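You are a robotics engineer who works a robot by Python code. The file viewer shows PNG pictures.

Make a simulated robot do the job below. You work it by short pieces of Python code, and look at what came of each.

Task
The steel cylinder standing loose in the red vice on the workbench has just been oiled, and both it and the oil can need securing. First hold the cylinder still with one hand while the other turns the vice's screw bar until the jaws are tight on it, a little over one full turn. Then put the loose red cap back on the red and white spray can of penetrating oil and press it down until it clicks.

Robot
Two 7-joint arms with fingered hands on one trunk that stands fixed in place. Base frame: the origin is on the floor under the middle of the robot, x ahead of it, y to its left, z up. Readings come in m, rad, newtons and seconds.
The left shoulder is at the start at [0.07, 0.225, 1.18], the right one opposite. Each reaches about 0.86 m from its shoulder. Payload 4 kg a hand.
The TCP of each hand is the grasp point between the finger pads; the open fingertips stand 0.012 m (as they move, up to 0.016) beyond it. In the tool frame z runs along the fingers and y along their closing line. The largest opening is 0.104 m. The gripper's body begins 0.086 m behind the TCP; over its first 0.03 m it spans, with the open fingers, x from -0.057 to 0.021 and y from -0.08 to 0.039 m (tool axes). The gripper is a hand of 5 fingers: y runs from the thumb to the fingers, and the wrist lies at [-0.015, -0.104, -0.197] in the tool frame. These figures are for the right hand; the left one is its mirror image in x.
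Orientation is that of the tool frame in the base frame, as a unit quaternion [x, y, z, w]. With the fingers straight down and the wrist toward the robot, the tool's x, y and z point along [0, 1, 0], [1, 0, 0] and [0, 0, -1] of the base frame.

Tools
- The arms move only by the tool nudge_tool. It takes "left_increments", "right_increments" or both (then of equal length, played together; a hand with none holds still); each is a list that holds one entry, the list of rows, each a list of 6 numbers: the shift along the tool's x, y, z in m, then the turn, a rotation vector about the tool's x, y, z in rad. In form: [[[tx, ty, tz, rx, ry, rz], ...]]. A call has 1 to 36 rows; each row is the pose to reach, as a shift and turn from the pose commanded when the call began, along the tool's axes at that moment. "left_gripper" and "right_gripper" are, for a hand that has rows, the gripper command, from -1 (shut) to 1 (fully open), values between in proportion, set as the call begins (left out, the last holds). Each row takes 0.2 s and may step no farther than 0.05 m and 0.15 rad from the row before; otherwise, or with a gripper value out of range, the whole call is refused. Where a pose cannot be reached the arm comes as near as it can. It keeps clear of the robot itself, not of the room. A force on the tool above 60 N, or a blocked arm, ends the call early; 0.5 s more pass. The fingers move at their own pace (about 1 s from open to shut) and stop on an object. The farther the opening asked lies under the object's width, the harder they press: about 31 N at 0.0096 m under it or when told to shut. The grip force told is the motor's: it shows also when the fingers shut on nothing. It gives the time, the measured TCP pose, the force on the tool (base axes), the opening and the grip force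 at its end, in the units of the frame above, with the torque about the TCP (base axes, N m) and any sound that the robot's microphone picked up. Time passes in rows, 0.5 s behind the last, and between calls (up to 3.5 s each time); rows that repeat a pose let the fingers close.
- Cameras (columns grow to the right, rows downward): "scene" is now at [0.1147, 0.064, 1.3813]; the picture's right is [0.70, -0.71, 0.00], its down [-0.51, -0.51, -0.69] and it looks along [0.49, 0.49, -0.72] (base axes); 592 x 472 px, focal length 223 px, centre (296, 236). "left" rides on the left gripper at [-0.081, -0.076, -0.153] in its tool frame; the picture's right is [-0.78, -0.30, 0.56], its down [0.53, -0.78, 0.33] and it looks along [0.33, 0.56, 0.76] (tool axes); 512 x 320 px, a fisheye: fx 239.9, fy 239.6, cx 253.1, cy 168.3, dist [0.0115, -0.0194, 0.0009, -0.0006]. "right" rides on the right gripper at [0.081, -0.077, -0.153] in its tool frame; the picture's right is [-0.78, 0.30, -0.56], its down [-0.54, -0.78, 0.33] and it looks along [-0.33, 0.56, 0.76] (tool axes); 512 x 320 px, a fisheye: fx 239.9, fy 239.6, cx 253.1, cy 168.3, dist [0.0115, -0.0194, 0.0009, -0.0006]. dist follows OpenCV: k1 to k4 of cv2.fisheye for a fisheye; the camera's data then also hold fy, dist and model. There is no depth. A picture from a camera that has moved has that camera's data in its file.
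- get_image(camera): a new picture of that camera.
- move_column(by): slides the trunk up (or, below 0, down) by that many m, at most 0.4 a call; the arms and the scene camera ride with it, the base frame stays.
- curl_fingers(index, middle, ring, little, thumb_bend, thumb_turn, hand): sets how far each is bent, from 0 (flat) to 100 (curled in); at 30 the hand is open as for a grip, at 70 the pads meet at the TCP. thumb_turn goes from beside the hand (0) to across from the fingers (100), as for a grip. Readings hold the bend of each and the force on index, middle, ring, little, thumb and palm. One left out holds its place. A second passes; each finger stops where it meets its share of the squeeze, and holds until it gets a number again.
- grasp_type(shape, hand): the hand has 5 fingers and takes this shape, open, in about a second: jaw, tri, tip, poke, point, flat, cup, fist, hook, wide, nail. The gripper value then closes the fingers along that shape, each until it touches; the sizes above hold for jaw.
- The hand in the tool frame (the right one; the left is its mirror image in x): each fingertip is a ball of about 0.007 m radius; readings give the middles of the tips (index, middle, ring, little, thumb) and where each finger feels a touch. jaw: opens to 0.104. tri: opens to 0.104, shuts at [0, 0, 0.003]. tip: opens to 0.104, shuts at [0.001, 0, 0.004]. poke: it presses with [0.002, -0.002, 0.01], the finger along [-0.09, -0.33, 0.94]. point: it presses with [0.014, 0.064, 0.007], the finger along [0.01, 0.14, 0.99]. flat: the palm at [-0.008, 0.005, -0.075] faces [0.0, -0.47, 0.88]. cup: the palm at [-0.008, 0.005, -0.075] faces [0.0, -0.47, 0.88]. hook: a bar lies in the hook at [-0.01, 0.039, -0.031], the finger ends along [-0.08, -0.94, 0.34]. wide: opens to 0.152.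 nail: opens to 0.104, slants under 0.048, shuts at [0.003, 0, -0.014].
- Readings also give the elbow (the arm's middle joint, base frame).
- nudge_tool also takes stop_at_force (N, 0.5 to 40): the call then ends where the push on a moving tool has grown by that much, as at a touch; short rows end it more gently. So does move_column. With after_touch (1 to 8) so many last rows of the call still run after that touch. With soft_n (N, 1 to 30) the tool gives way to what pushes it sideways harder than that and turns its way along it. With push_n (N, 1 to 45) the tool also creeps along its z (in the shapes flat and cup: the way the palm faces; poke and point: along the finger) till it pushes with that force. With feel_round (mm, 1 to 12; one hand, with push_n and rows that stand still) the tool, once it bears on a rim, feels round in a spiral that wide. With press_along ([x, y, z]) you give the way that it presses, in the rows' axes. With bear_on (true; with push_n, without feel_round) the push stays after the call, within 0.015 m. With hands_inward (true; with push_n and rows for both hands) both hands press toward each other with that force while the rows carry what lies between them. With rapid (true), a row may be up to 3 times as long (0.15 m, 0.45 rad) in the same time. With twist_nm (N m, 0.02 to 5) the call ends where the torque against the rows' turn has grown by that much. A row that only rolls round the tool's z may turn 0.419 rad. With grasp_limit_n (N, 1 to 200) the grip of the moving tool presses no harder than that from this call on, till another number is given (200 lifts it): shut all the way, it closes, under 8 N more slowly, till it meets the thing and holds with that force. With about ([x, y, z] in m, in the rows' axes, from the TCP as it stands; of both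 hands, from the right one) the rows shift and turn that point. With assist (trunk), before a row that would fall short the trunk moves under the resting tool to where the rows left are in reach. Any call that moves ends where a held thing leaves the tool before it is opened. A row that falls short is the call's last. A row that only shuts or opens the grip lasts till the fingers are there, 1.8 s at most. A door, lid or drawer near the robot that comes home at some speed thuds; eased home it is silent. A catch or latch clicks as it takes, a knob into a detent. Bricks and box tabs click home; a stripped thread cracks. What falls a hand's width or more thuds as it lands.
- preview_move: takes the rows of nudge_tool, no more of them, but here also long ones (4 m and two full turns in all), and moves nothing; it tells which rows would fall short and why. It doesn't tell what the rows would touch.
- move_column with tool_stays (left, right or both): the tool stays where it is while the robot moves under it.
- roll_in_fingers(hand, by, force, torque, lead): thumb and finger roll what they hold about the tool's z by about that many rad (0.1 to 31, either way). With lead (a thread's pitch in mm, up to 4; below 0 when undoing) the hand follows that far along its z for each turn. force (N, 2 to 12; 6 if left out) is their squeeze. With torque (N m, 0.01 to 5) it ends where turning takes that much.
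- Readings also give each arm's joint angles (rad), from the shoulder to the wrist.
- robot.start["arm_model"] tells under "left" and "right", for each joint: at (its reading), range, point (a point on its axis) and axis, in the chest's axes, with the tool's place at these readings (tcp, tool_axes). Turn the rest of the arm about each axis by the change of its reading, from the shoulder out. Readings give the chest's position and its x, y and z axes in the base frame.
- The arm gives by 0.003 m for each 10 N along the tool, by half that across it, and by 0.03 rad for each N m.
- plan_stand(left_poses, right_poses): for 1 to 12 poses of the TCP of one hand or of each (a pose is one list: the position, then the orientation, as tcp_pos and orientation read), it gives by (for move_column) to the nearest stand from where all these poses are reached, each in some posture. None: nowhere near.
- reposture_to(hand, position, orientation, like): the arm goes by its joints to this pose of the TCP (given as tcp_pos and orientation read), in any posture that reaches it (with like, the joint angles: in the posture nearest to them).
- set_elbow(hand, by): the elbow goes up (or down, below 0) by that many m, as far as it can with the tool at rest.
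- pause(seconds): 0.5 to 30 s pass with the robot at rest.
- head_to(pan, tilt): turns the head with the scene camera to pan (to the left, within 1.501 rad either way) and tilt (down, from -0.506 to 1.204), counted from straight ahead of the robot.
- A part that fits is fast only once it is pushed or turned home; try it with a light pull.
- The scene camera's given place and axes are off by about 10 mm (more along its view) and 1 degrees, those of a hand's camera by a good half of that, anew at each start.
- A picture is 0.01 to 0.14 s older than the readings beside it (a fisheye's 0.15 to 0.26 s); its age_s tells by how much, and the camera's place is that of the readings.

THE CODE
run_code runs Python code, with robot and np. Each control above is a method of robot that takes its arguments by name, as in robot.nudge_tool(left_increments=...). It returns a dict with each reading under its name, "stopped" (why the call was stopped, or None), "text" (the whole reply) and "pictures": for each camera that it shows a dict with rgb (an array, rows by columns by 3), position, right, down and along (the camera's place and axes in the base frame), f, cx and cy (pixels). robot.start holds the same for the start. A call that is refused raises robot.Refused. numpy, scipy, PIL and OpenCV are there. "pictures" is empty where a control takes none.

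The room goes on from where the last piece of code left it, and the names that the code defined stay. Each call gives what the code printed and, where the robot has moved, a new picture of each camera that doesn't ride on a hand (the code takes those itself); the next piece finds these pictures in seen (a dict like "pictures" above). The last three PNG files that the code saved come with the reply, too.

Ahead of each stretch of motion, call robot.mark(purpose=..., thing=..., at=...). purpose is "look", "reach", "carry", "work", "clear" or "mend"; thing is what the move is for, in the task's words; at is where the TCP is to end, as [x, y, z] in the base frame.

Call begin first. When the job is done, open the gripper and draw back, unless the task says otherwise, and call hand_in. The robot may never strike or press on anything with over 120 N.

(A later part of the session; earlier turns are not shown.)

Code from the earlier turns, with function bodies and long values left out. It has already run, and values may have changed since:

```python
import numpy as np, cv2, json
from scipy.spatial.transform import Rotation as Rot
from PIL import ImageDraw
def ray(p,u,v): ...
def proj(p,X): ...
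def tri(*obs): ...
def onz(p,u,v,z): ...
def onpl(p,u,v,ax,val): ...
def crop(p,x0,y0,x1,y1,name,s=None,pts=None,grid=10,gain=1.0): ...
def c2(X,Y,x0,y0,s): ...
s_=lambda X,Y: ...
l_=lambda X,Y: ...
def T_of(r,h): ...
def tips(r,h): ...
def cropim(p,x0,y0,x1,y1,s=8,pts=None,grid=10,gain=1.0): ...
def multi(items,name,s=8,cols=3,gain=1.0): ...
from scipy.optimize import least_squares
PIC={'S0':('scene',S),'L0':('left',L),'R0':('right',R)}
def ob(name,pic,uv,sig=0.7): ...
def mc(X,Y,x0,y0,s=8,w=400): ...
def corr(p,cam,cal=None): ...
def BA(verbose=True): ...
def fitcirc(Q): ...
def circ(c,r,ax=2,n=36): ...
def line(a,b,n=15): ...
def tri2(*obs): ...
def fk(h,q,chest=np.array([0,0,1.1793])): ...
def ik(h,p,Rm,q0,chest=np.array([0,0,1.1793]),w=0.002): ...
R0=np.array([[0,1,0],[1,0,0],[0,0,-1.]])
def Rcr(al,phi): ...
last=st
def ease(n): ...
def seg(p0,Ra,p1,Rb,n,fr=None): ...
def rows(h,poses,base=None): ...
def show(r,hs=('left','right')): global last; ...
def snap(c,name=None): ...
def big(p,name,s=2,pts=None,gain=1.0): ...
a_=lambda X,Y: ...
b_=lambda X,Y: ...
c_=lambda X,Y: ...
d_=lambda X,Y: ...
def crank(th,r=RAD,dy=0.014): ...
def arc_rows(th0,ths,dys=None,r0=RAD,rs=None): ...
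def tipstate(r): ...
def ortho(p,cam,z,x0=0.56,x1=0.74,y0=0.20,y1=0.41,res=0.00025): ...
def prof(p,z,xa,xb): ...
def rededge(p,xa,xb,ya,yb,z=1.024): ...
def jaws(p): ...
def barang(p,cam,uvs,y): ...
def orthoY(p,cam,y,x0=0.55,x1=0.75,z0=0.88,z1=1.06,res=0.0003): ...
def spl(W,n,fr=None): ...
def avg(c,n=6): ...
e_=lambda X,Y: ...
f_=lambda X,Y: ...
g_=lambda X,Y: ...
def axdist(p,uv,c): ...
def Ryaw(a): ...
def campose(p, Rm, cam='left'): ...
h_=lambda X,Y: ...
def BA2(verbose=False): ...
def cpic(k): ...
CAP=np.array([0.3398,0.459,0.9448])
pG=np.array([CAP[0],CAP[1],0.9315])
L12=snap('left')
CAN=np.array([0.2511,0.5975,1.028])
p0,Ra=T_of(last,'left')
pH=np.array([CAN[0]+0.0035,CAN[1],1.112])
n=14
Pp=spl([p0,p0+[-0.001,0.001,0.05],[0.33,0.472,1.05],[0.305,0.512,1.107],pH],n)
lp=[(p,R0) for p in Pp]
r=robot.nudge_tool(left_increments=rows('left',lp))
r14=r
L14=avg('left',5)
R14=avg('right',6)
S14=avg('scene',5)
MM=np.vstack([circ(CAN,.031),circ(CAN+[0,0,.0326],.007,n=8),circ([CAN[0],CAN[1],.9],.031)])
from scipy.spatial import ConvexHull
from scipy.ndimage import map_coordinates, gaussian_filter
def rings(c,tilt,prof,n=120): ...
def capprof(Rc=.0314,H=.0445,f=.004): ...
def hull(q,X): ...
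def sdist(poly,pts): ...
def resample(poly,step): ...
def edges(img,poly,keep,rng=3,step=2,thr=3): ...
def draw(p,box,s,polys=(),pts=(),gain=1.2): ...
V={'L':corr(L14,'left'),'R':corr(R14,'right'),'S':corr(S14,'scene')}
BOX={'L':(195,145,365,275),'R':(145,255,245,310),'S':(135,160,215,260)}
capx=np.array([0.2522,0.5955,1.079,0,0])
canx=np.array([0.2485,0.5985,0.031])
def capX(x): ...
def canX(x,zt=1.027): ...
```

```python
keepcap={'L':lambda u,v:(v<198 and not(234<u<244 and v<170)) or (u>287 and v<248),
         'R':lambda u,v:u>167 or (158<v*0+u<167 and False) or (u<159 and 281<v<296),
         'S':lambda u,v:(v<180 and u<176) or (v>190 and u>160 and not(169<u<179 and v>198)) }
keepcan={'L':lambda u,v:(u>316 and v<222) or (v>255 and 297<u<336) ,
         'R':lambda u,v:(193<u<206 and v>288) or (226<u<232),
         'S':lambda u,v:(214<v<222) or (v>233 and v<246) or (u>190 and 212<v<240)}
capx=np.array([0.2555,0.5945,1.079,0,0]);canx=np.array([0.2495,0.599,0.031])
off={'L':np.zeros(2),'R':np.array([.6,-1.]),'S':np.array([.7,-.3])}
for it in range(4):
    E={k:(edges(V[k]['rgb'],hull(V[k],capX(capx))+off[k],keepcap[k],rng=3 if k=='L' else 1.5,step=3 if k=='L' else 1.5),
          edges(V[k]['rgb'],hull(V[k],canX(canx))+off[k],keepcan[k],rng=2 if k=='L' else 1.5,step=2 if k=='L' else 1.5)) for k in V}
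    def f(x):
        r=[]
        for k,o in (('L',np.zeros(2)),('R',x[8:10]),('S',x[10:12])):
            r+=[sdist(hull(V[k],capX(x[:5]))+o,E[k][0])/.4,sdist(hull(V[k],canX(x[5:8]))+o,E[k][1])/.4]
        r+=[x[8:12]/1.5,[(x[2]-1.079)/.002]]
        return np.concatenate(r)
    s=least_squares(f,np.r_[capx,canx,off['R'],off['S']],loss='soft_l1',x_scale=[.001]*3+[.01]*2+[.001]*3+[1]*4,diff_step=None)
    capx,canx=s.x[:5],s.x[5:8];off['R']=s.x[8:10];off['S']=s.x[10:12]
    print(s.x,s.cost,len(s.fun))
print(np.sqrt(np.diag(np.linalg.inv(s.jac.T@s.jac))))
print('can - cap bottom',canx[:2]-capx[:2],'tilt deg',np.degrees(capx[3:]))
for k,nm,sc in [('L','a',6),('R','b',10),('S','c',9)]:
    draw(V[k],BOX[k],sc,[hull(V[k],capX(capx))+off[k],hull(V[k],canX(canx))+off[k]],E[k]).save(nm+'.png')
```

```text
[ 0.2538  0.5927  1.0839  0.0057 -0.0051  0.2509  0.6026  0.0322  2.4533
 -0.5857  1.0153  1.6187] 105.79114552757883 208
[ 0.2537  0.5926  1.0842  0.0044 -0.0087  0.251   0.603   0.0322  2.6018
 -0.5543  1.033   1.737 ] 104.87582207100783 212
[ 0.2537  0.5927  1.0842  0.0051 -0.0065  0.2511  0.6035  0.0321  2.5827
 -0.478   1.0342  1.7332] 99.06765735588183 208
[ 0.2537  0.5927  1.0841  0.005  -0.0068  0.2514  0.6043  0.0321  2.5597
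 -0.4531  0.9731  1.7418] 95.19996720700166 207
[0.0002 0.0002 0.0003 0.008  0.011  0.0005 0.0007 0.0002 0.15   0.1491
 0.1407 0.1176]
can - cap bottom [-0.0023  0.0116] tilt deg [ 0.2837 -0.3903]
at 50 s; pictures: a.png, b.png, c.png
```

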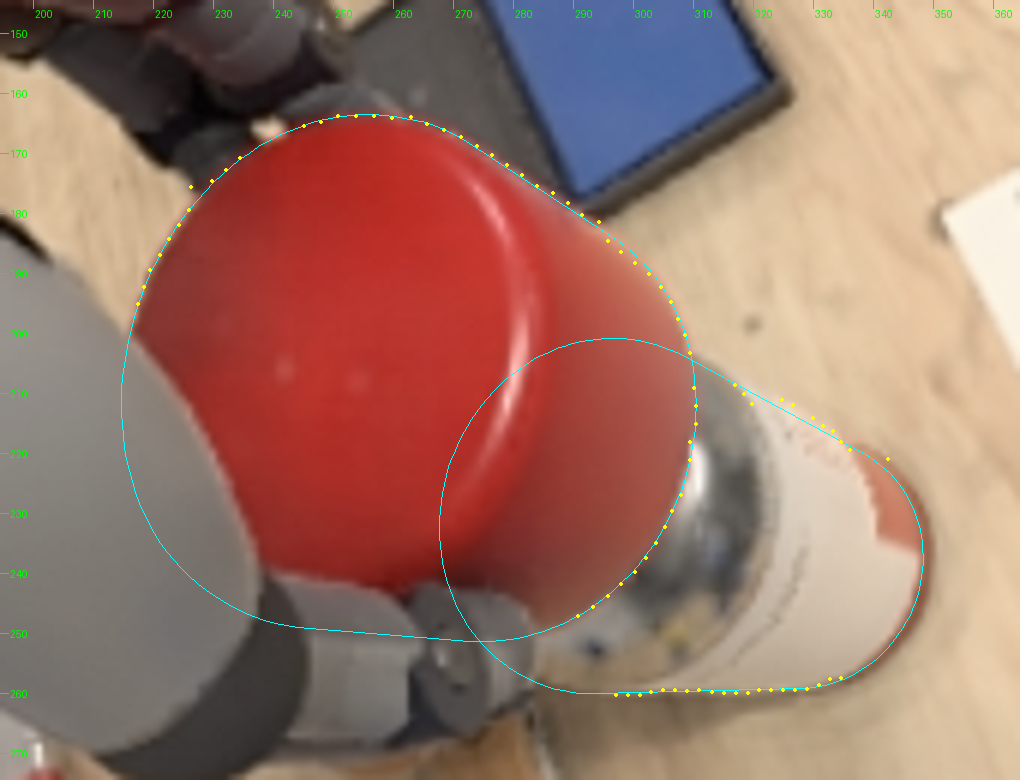

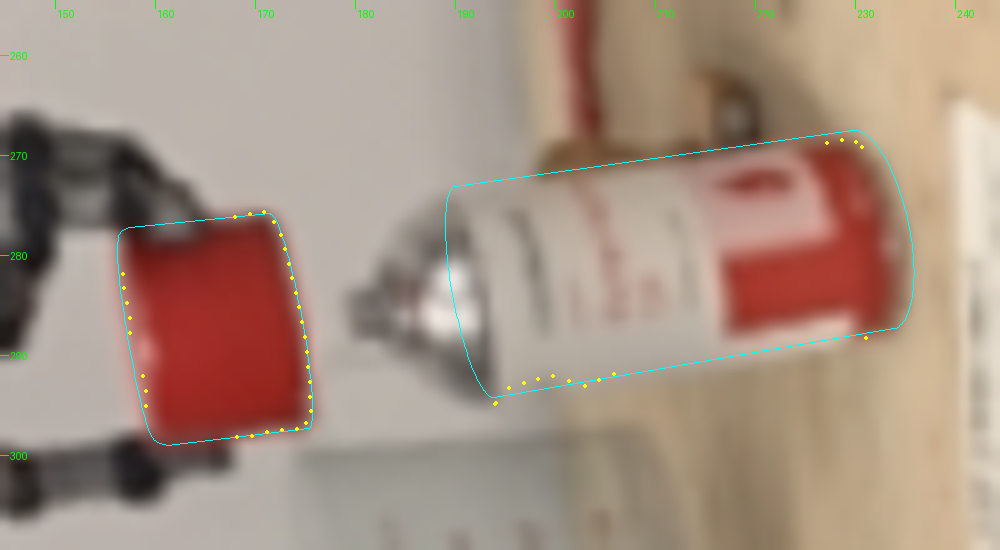

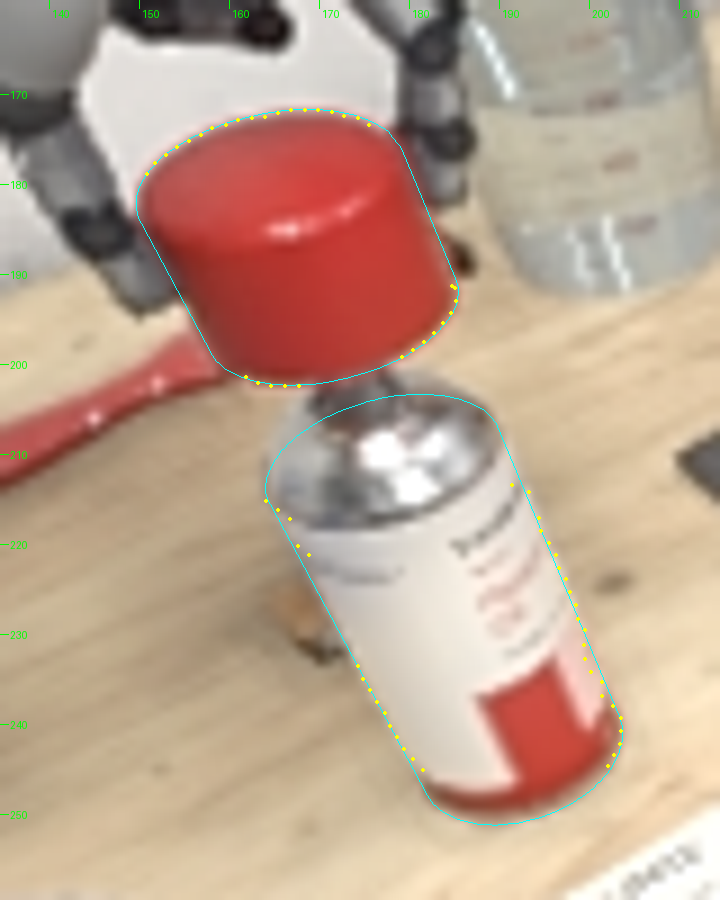

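```python
def capX(x,Rc,H): return rings(x[:3],x[3:5],capprof(Rc,H))
def rimX(x,zr,rr): return rings(np.array([x[0],x[1],0]),[0,0],[(rr,zr)])
cropim(V['L'],275,195,360,268,s=12,gain=1.1).save('a.png')
cropim(V['R'],165,265,205,305,s=20,gain=1.0).save('b.png')
cropim(V['S'],150,185,205,230,s=18,gain=1.0).save('c.png')
```

```text
at 50 s; pictures: a.png, b.png, c.png
```

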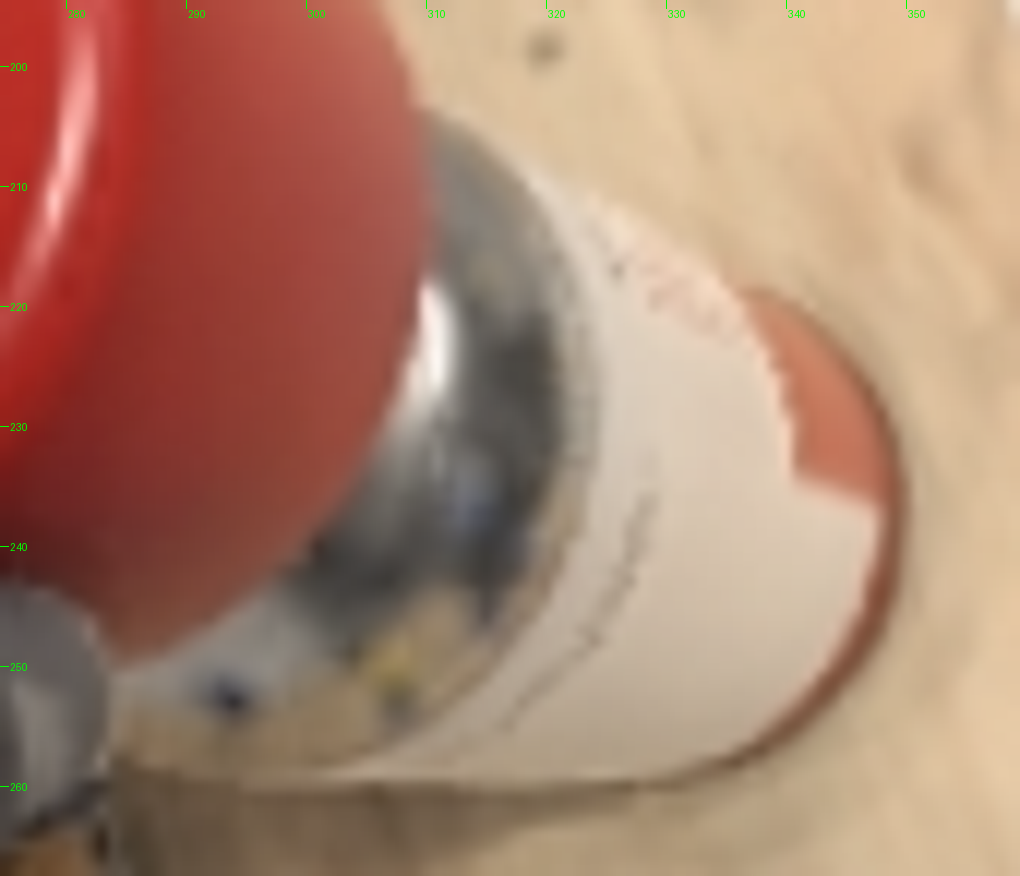

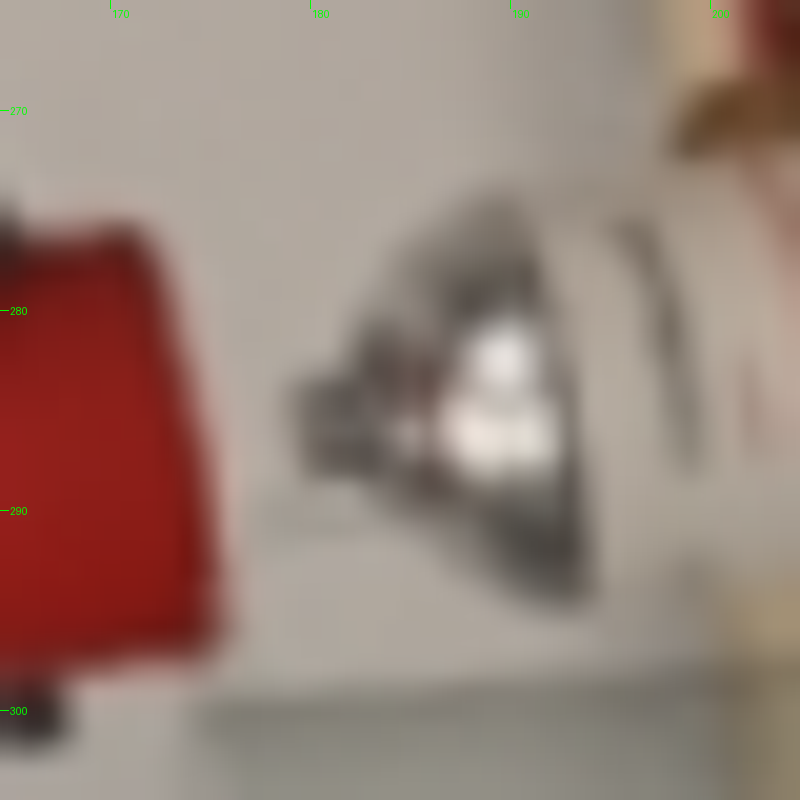

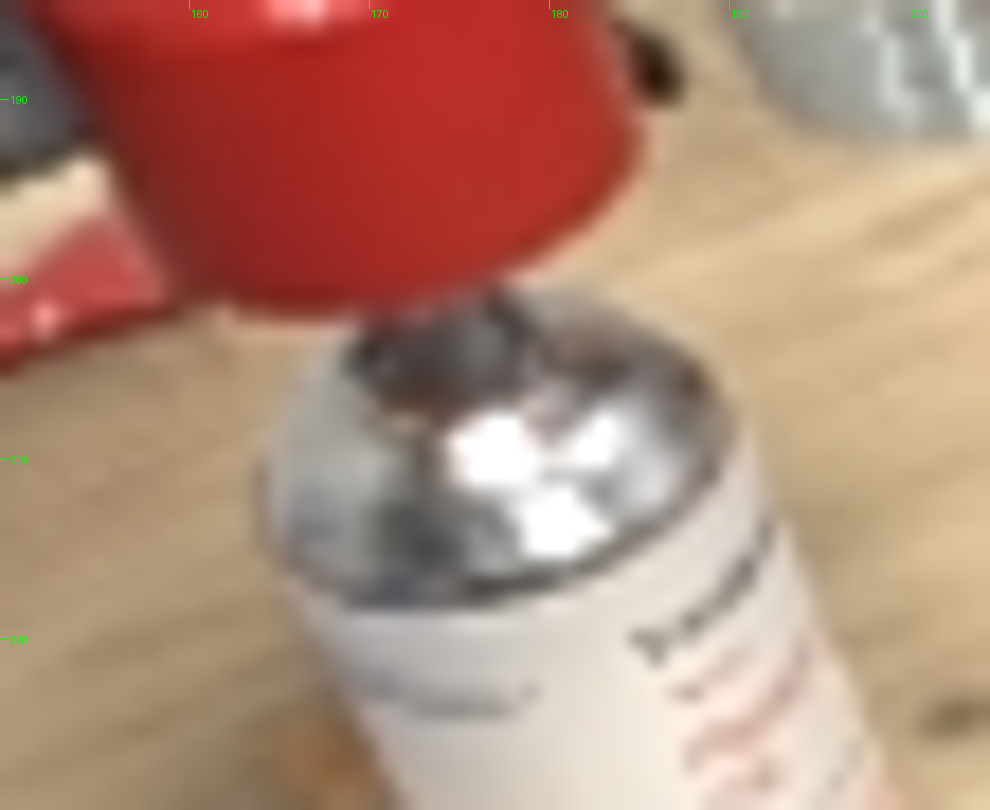

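```python
A_=lambda pts:np.array([c2(X,Y,275,195,12) for X,Y in pts]);B_=lambda pts:np.array([c2(X,Y,165,265,20) for X,Y in pts]);C_=lambda pts:np.array([c2(X,Y,150,185,18) for X,Y in pts])
rim={'L':A_([(440,108),(505,160),(560,240),(583,330),(588,430),(577,520),(545,605),(490,680),(420,735),(340,768),(250,782),(170,777)]),
     'R':B_([(510,182),(553,290),(580,400),(594,520),(580,612)]),
     'S':C_([(258,505),(285,565),(350,604),(430,610),(520,598),(610,567),(690,510),(735,440),(715,375)])}
base=A_([(790,295),(850,360),(895,440),(907,520),(893,610),(850,683),(790,738),(710,778)])
side=A_([(600,205),(680,250),(450,787),(550,789),(630,789)])
nozR=B_([(295,427),(335,426)]) # points on the nozzle's axis
tcp=np.array(r14['left_tcp_pos'])
def fit(verbose=True,useR=True):
    def f(x):
        cp,cn,Rc,H,zr,rr=x[:5],x[5:8],x[8],x[9],x[10],x[11];o={'L':x[12:14],'R':x[14:16],'S':x[16:18]};zb=x[18];r=[]
        for k in V:
            sg=.5 if k=='L' else .35
            r+=[sdist(hull(V[k],capX(cp,Rc,H))+o[k],E[k][0])/sg/1.5,sdist(hull(V[k],rimX(cn,zr,rr))+o[k],rim[k])/sg]
        body=lambda k:hull(V[k],rings(np.array([cn[0],cn[1],0]),[0,0],[(cn[2],zb),(cn[2],zr)]))+o[k]
        r+=[sdist(body('L'),np.vstack([base,side]))/.5,sdist(body('S'),E['S'][1])/1.0]
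        a,b=proj(V['R'],np.array([[cn[0],cn[1],1.05],[cn[0],cn[1],1.06]]))+o['R'];n=np.array([-(b-a)[1],(b-a)[0]]);n/=np.linalg.norm(n)
        r+=[(nozR-a)@n/.25]
        r+=[x[12:18]/1.5,[(cp[2]-(tcp[2]-.0324))/.002,(cp[0]-tcp[0]+.0028)/.0012,(cp[1]-tcp[1])/.0012,(zb-.902)/.002,(H-.0445)/.002]]
        return np.concatenate(r)
    x0=np.r_[.2528,.5955,1.079,0,0,.25,.602,.032,.0325,.0445,1.028,.031,0,0,.6,-1,.7,0,.902]
    s=least_squares(f,x0,loss='soft_l1',x_scale=[.001]*3+[.01]*2+[.001]*7+[1]*6+[.001])
    J=s.jac;C=np.linalg.inv(J.T@J);x=s.x
    d=np.zeros((2,len(x)));d[0,5]=d[1,6]=1;d[0,0]=d[1,1]=-1
    print(x,s.cost,len(s.fun));print('offset',x[5:7]-x[:2],np.sqrt(np.diag(d@C@d.T)),'tilt',np.degrees(x[3:5]),'dz',x[2]-x[10])
    return x
X=fit()
o={'L':X[12:14],'R':X[14:16],'S':X[16:18]}
for k,nm,sc in [('L','a',6),('R','b',10),('S','c',9)]:
    draw(V[k],BOX[k],sc,[hull(V[k],capX(X[:5],X[8],X[9]))+o[k],hull(V[k],rimX(X[5:8],X[10],X[11]))+o[k],hull(V[k],rimX(X[5:8],X[18],X[7]))+o[k]],[rim[k]]).save(nm+'.png')
```

```text
[ 0.255   0.5928  1.0853  0.0109 -0.0148  0.2521  0.6011  0.0322  0.0319
  0.043   1.0307  0.0322  0.3275  1.682   2.9156 -0.1337  0.5503  2.007
  0.9029] 31.042651441572232 208
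offset [-0.0029  0.0082] [0.0005 0.0006] tilt [ 0.6273 -0.849 ] dz 0.05463899540116102
at 50 s; pictures: a.png, b.png, c.png
```

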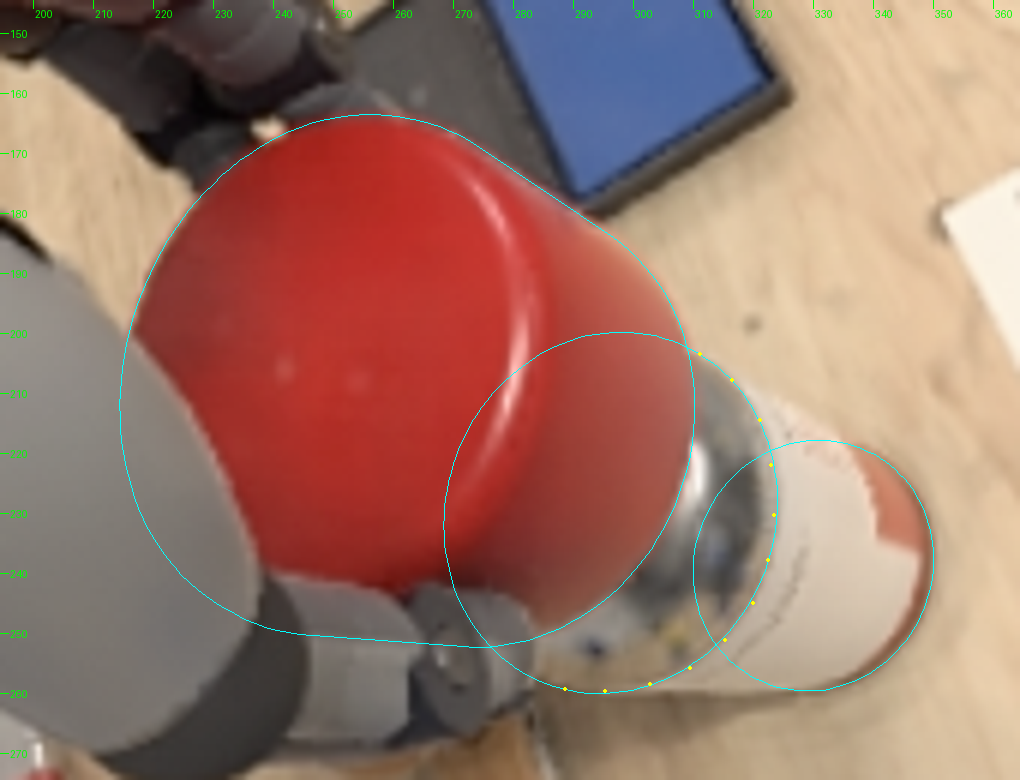

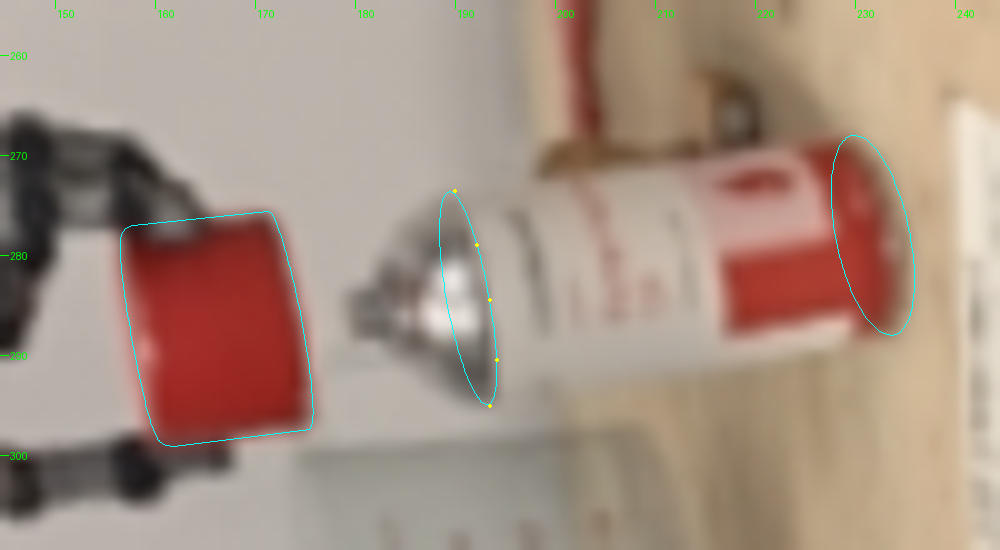

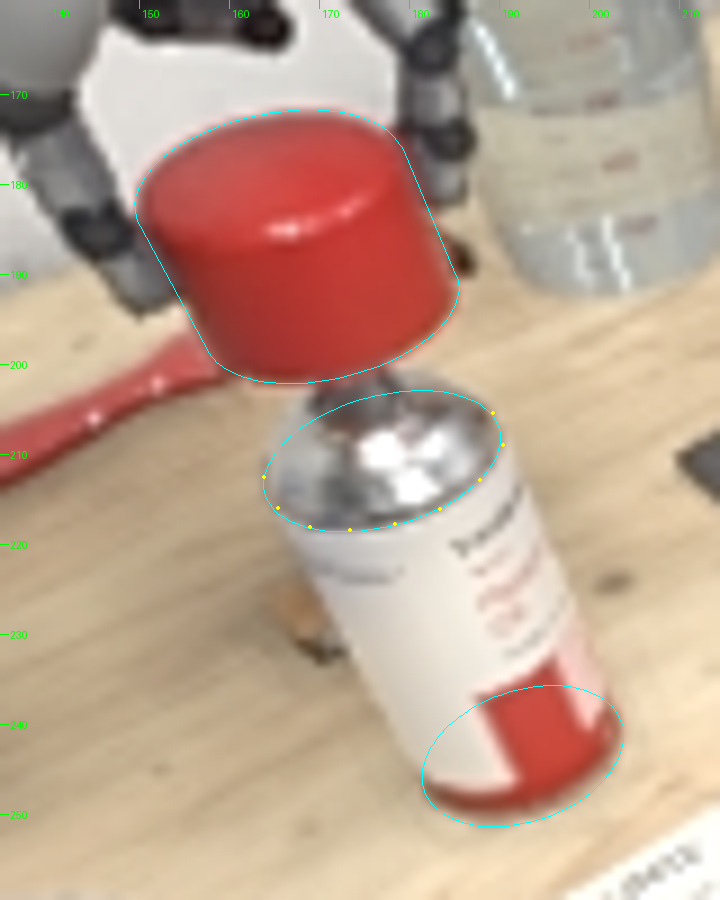

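```python
D=[np.array([-0.003*a,0.008*a,-0.038*b]) for a,b in [(.35,.08),(.75,.28),(1,.55),(1,.8),(1,.95),(1,1)]]
robot.mark(purpose='carry',thing='red cap onto the spray can',at=[0.2526,0.6035,1.073])
r=robot.nudge_tool(left_increments=[[[float(x) for x in R0.T@d]+[0,0,0] for d in D]]);show(r,['left']);r15=r
L15=avg('left',5);R15=avg('right',6);S15=avg('scene',5)
V={'L':corr(L15,'left'),'R':corr(R15,'right'),'S':corr(S15,'scene')}
dT=np.array(r15['left_tcp_pos'])-tcp;print(dT)
cp=X[:5].copy();cp[:3]+=dT
for k,nm,sc in [('L','a',6),('R','b',10),('S','c',9)]:
    draw(V[k],BOX[k],sc,[hull(V[k],capX(cp,X[8],X[9]))+o[k],hull(V[k],rimX(X[5:8],X[10],X[11]))+o[k],hull(V[k],rimX(X[5:8],X[18],X[7]))+o[k]]).save(nm+'.png')
```

```text
t 51.3 stopped None chest [-0.0, 0.0016, 1.2271]
left pos [0.2509, 0.6043, 1.0725] q [0.707, 0.707, 0.001, -0.002] F [0.2, -0.4, -1.0] T [0.02, 0.02, 0.01] w 0.0502 ff 30.9 [15.5, 15.5, 0.1, 0.0, 30.4, 0.0] elbow [-0.0527, 0.4903, 1.0706] J [-0.677, 0.864, 1.464, 1.909, 1.445, -1.703, -0.37]
>> left_touch: [[-0.008, 0.0291, 0.0046], [0.008, 0.0294, 0.0042], -, -, [-0.0011, -0.0353, 0.003]]
>> left joints allow a turn about the tool's z of: [1.396, -1.571]
[-0.0047  0.0088 -0.0383]
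at 51 s; pictures: scene, a.png, b.png, c.png
```

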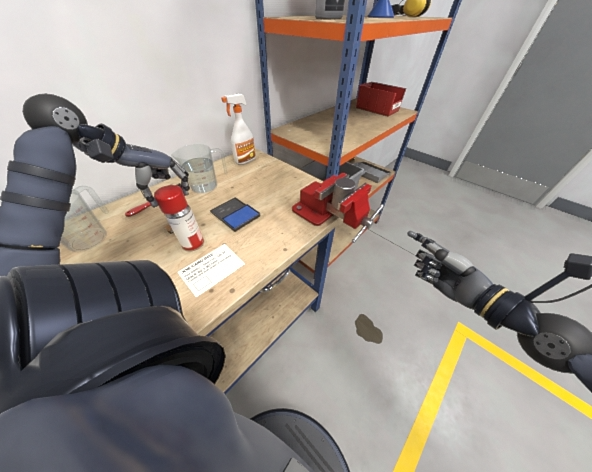

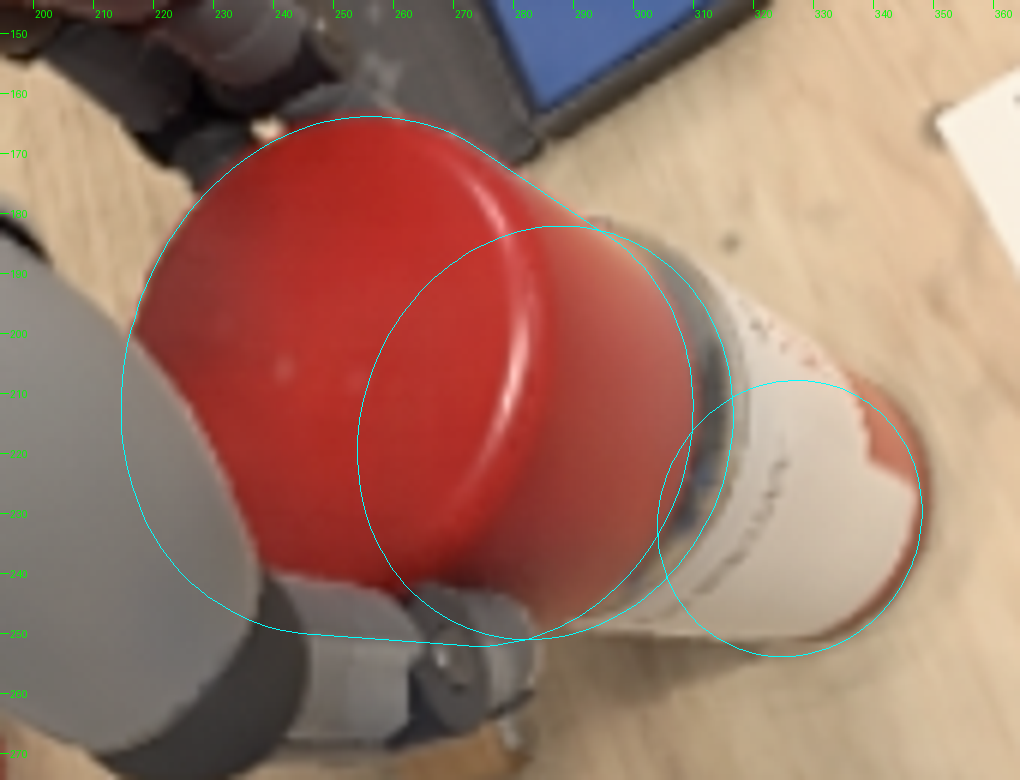

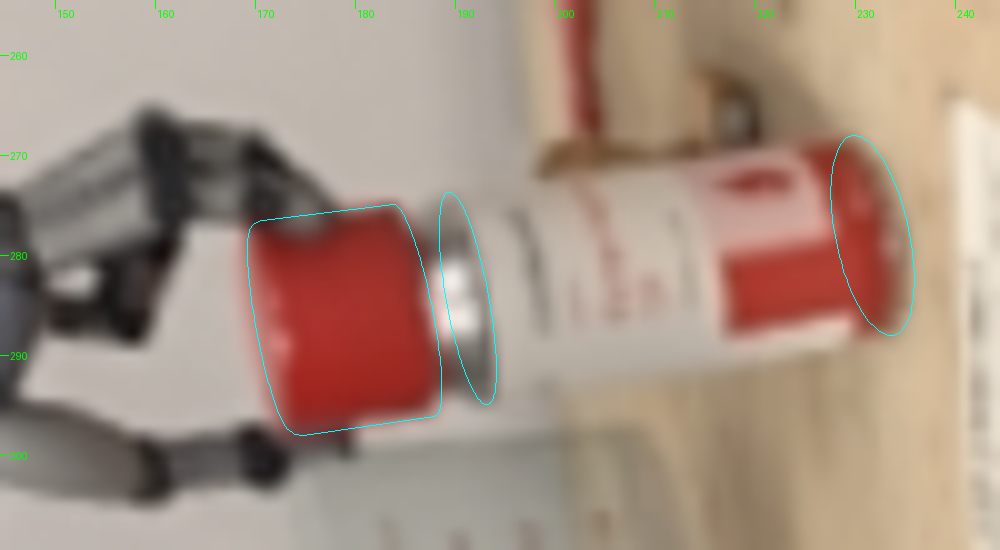

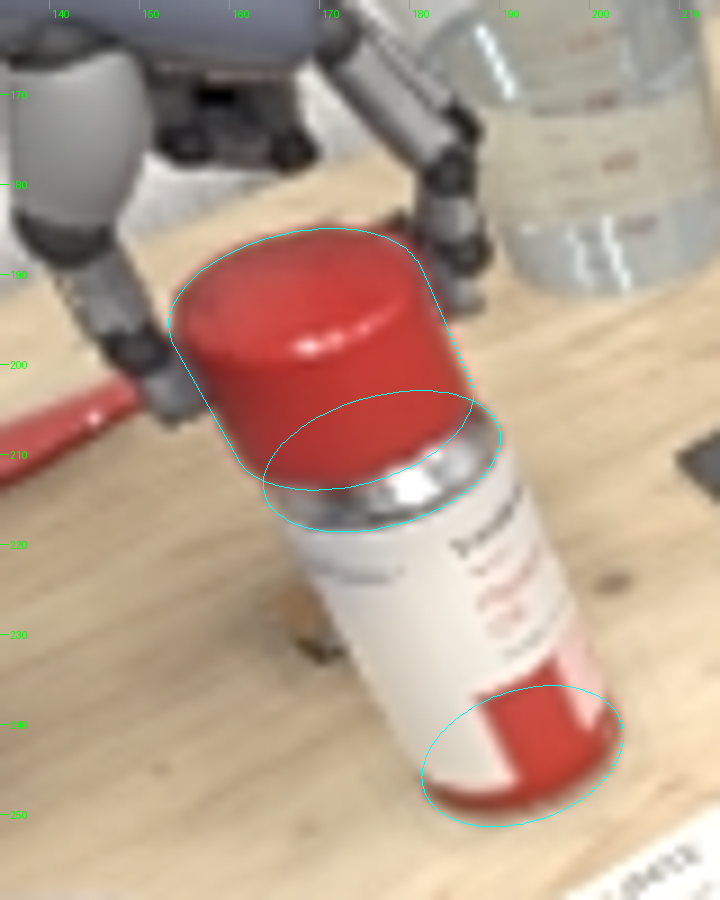

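```python
cropim(V['L'],275,170,360,260,s=11,gain=1.1).save('a.png')
keepcap={'L':lambda u,v:(v<198 and u<290 and not(234<u<244 and v<170)) or (u>300 and 190<v<238),
         'R':lambda u,v:(180<u<185 ) or (u<173 and 281<v<296),
         'S':lambda u,v:(v<196 and u<176) or (v>203 and u>160) }
E={k:(edges(V[k]['rgb'],hull(V[k],capX(cp,X[8],X[9]))+o[k],keepcap[k],rng=2 if k=='L' else 1.3,step=3 if k=='L' else 1.2),E[k][1]) for k in V}
draw(V['R'],(160,262,205,305),20,[],[E['R'][0],rim['R']],gain=1).save('b.png')
draw(V['S'],(148,180,198,225),19,[],[E['S'][0],rim['S']],gain=1).save('c.png')
```

```text
at 51 s; pictures: a.png, b.png, c.png
```

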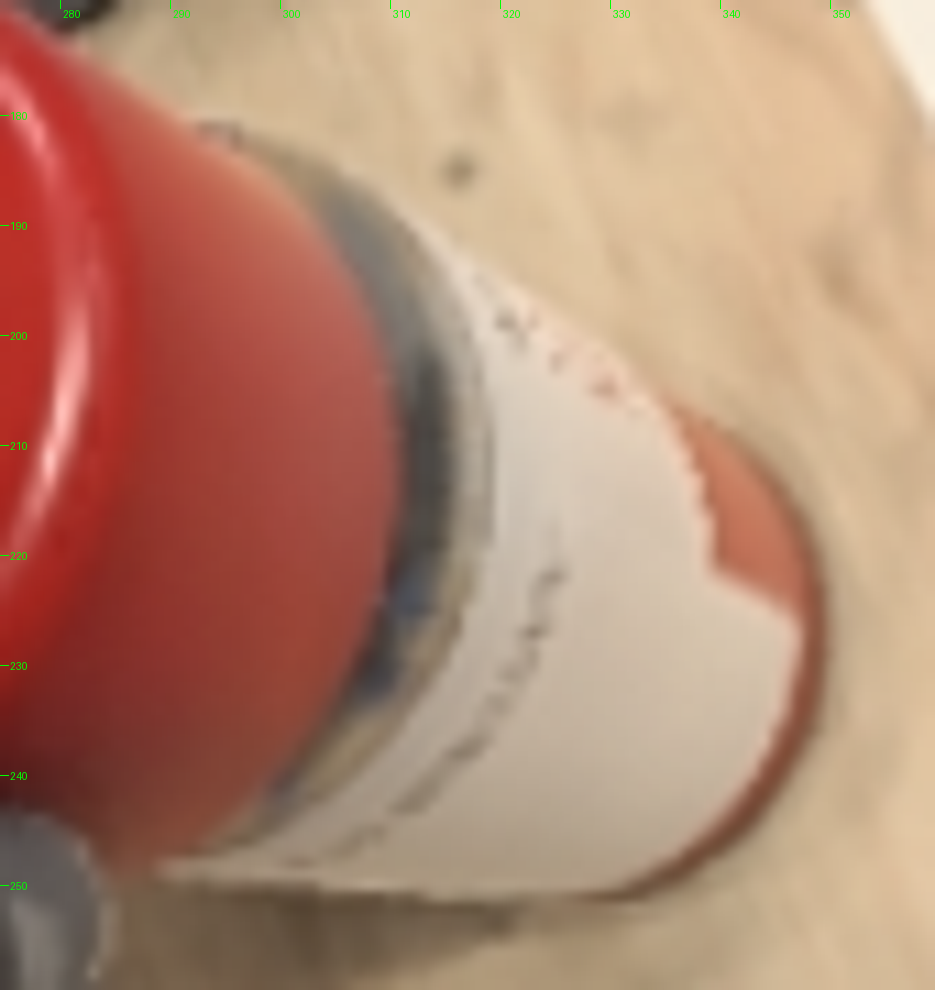

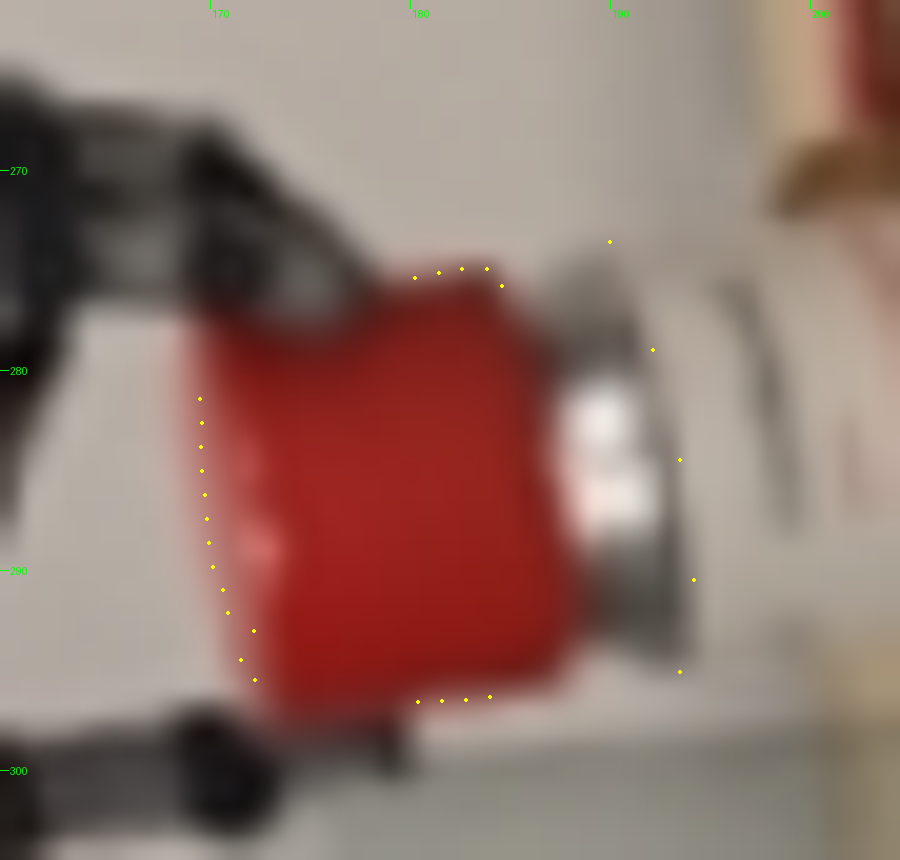

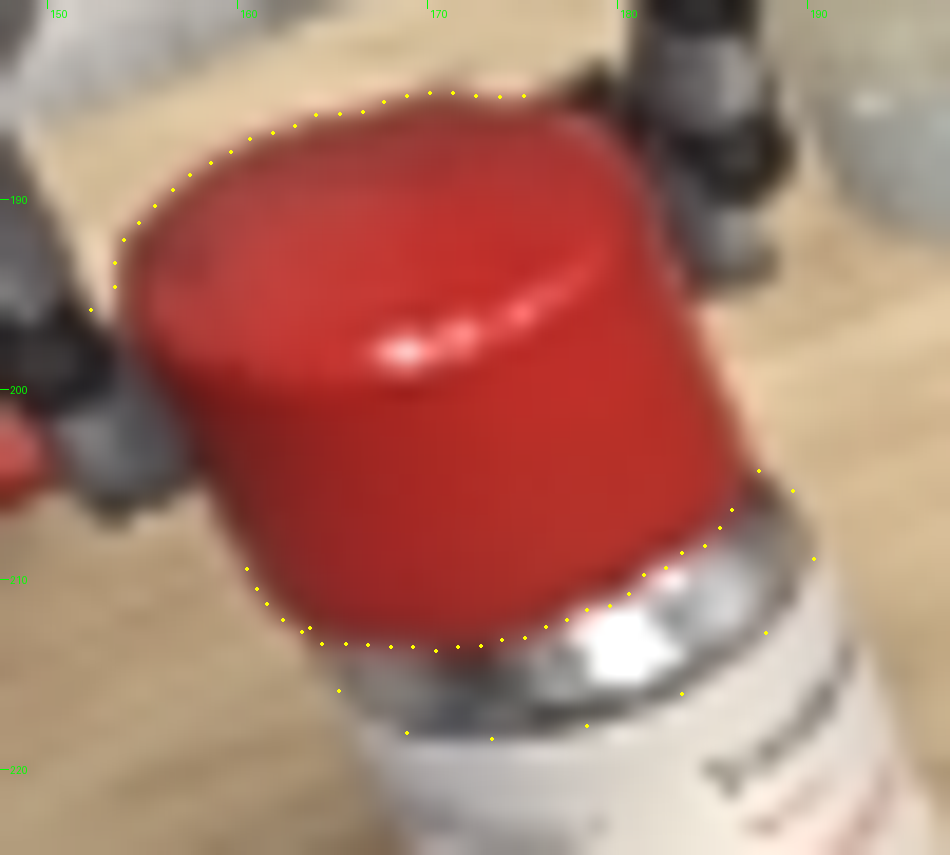

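```python
A_=lambda pts:np.array([c2(X_,Y_,275,170,11) for X_,Y_ in pts])
rim['L']=A_([(215,120),(290,145),(360,187),(420,245),(462,315),(480,400),(483,490),(470,580),(445,655),(400,730),(335,795),(260,840)])
base=A_([(710,420),(775,480),(815,550),(828,630),(815,715),(780,790),(720,855),(650,893)])
side=A_([(500,282),(600,340),(280,886),(400,895),(520,901)])
tcp=np.array(r15['left_tcp_pos'])
X2=fit()
print(X2[:3]-X[:3])
```

```text
[ 0.2491  0.6034  1.0447 -0.0058  0.0015  0.2509  0.6009  0.0322  0.0321
  0.0443  1.0295  0.0322  1.3338 -1.3566  2.4544 -0.3964  0.9545  1.3171
  0.9024] 26.594044324374018 207
offset [ 0.0018 -0.0025] [0.0004 0.0006] tilt [-0.3299  0.0844] dz 0.015215413524257926
[-0.0059  0.0106 -0.0406]
at 51 s; pictures: none, as the robot has not moved
```

```python
D=[np.array([0.0016*min(1,(i+1)/2),-0.002*min(1,(i+1)/2),-z]) for i,z in enumerate([.003,.006,.009,.0115,.0135,.0155,.017,.0185,.02,.0215,.023])]
robot.mark(purpose='carry',thing='red cap onto the spray can',at=[0.2525,0.6023,1.057])
r=robot.nudge_tool(left_increments=[[[float(x) for x in R0.T@d]+[0,0,0] for d in D]],stop_at_force=5);show(r,['left']);r16=r
L16=avg('left',4);R16=avg('right',6);S16=avg('scene',5)
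V={'L':corr(L16,'left'),'R':corr(R16,'right'),'S':corr(S16,'scene')}
o={'L':X2[12:14],'R':X2[14:16],'S':X2[16:18]}
for k,nm,sc in [('L','a',6),('R','b',10),('S','c',9)]:
    draw(V[k],BOX[k],sc,[hull(V[k],rimX(X2[5:8],X2[10],X2[11]))+o[k],hull(V[k],rimX(X2[5:8],X2[18],X2[7]))+o[k]]).save(nm+'.png')
```

```text
t 53.1 stopped stopped in row 7 (left hand): the force on the tool changed by as much as was asked; the commanded pose now lies on the row's line, as far along as the tool got chest [-0.0005, -0.001, 1.2291]
left pos [0.2533, 0.6009, 1.0622] q [0.707, 0.707, 0.001, -0.002] F [0.3, 0.6, 0.9] T [0.0, -0.02, -0.02] w 0.0499 ff 31.0 [15.7, 15.4, 0.0, 0.0, 30.5, 0.0] elbow [-0.0574, 0.4851, 1.0709] J [-0.686, 0.84, 1.433, 1.922, 1.433, -1.665, -0.379]
>> left_touch: [[-0.0078, 0.0284, 0.0039], [0.0086, 0.029, 0.0044], -, -, [-0.0009, -0.0356, 0.0034]]
>> left joints allow a turn about the tool's z of: [1.571, -1.745]
>> stopped in row 7 (left hand): the force on the tool changed by as much as was asked; the commanded pose now lies on the row's line, as far along as the tool got
at 53 s; pictures: scene, a.png, b.png, c.png
```

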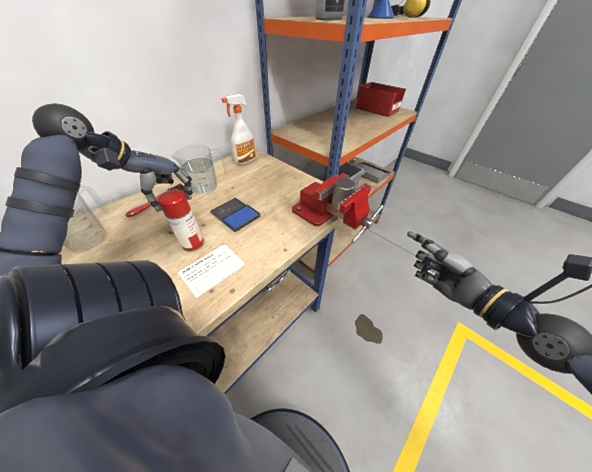

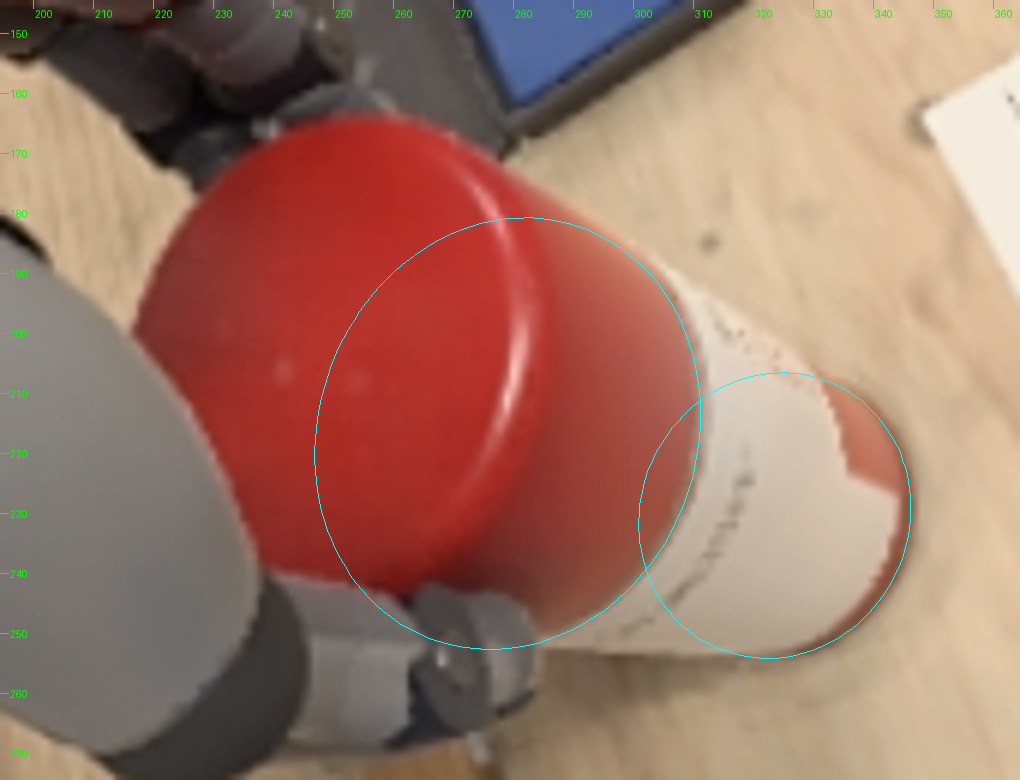

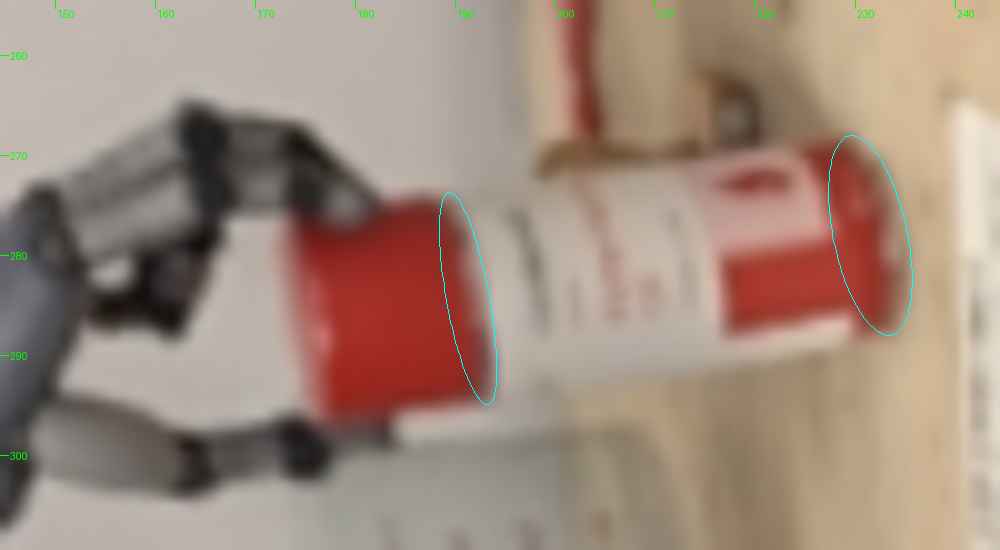

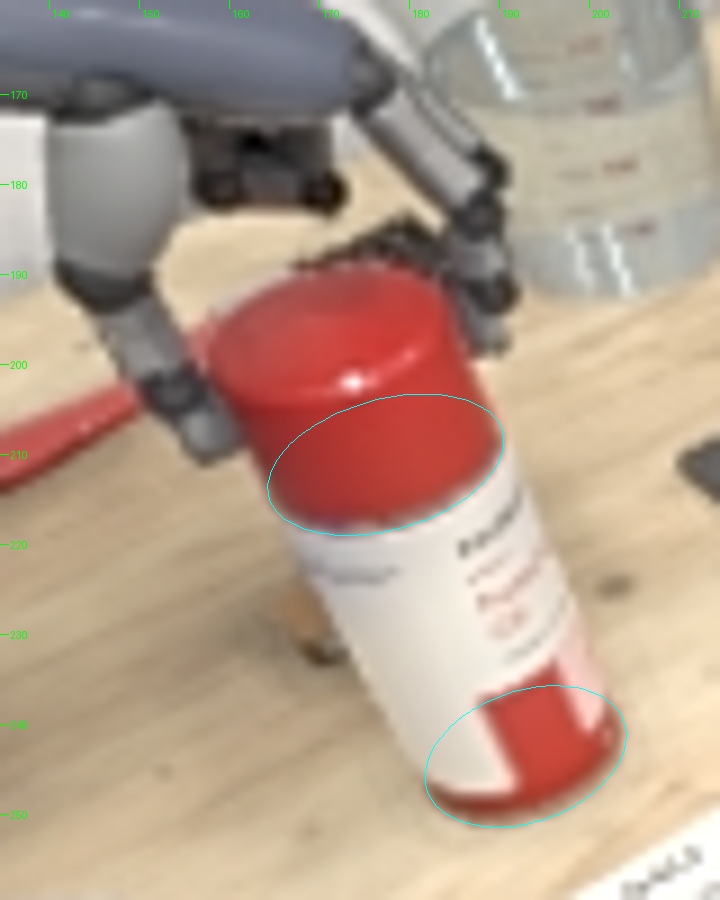

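```python
robot.mark(purpose='work',thing='press the red cap down until it clicks',at=[0.2533,0.6009,1.057])
r=robot.nudge_tool(left_increments=[[[0]*6]*8],push_n=22);show(r,['left']);print(r['text']);r17=r
L17=avg('left',4);R17=avg('right',6);S17=avg('scene',5)
V={'L':corr(L17,'left'),'R':corr(R17,'right'),'S':corr(S17,'scene')}
for k,nm,sc in [('L','a',6),('R','b',10),('S','c',9)]:
    draw(V[k],BOX[k],sc,[hull(V[k],rimX(X2[5:8],X2[18],X2[7]))+o[k]]).save(nm+'.png')
```

```text
t 54.8 stopped None chest [-0.0014, -0.0024, 1.2302]
left pos [0.2555, 0.6005, 1.0602] q [0.707, 0.707, 0.005, -0.002] F [-0.4, 1.2, 20.9] T [-0.05, 0.15, 0.03] w 0.0499 ff 30.7 [15.3, 15.6, 0.1, 0.0, 31.3, 0.1] elbow [-0.0583, 0.4813, 1.0665] J [-0.682, 0.834, 1.422, 1.922, 1.424, -1.649, -0.386]
>> left_mean force: [-0.96, 0.57, 17.14]
>> left_touch: [[-0.0087, 0.0281, 0.0035], [0.0077, 0.0283, 0.0036], -, -, [-0.0013, -0.0364, 0.0037]]
>> right_mean force: [0.31, 0.12, 0.02]
>> left joints allow a turn about the tool's z of: [1.571, -1.745]
>> heard: snap
time: 54.8
left_tcp_pos: [0.2555, 0.6005, 1.0602]
left_orientation: [0.707, 0.707, 0.005, -0.002]
left_wrist_force: [-0.4, 1.2, 20.9]
left_mean force: [-0.96, 0.57, 17.14]
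left_ft_torque: [-0.05, 0.15, 0.03]
left_grip_width: 0.0499
left_finger_force: 30.7
left_shape: tri
left_bend: [51.0, 52.0, 100.0, 100.0, 52.0, 99.0]
left_finger forces: [15.3, 15.6, 0.1, 0.0, 31.3, 0.1]
left_fingertips: [[-0.0091, 0.0318, 0.0041], [0.0087, 0.0317, 0.0026], [0.0253, -0.0043, -0.0662], [0.0373, -0.0061, -0.0714], [-0.0004, -0.041, 0.0026]]
left_touch: [[-0.0087, 0.0281, 0.0035], [0.0077, 0.0283, 0.0036], -, -, [-0.0013, -0.0364, 0.0037]]
left_joint angles: [-0.682, 0.834, 1.422, 1.922, 1.424, -1.649, -0.386]
left_elbow: [-0.0583, 0.4813, 1.0665]
right_tcp_pos: [0.4968, 0.0959, 1.0804]
right_orientation: [-0.536, -0.392, -0.294, 0.687]
right_wrist_force: [-1.0, -0.1, 0.2]
right_mean force: [0.31, 0.12, 0.02]
right_ft_torque: [0.02, -0.03, 0.01]
right_grip_width: 0.0959
right_finger_force: 0.0
right_shape: point
right_bend: [29.0, 100.0, 100.0, 100.0, 99.0, 87.0]
right_finger forces: [0.1, 0.1, 0.0, 0.0, 0.0, 0.1]
right_fingertips: [[0.0132, 0.0612, 0.0005], [-0.0096, -0.007, -0.0571], [-0.0249, -0.0097, -0.063], [-0.0372, -0.0102, -0.067], [0.0183, 0.031, -0.0262]]
right_joint angles: [1.482, 0.606, -1.88, 1.866, -1.215, -0.12, -1.583]
right_elbow: [0.3507, -0.3965, 1.197]
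left joints allow a turn about the tool's z of: [1.571, -1.745]
trunk travel left (down, up): [-0.725, 0.215]
chest position: [-0.0014, -0.0024, 1.2302]
chest axes: [[1.0, 0.0, 0.0012], [0.0, 1.0, 0.0023], [-0.0012, -0.0023, 1.0]]
head pan, tilt: [0.78, 0.808]
heard: snap
at 55 s; pictures: scene, a.png, b.png, c.png
```

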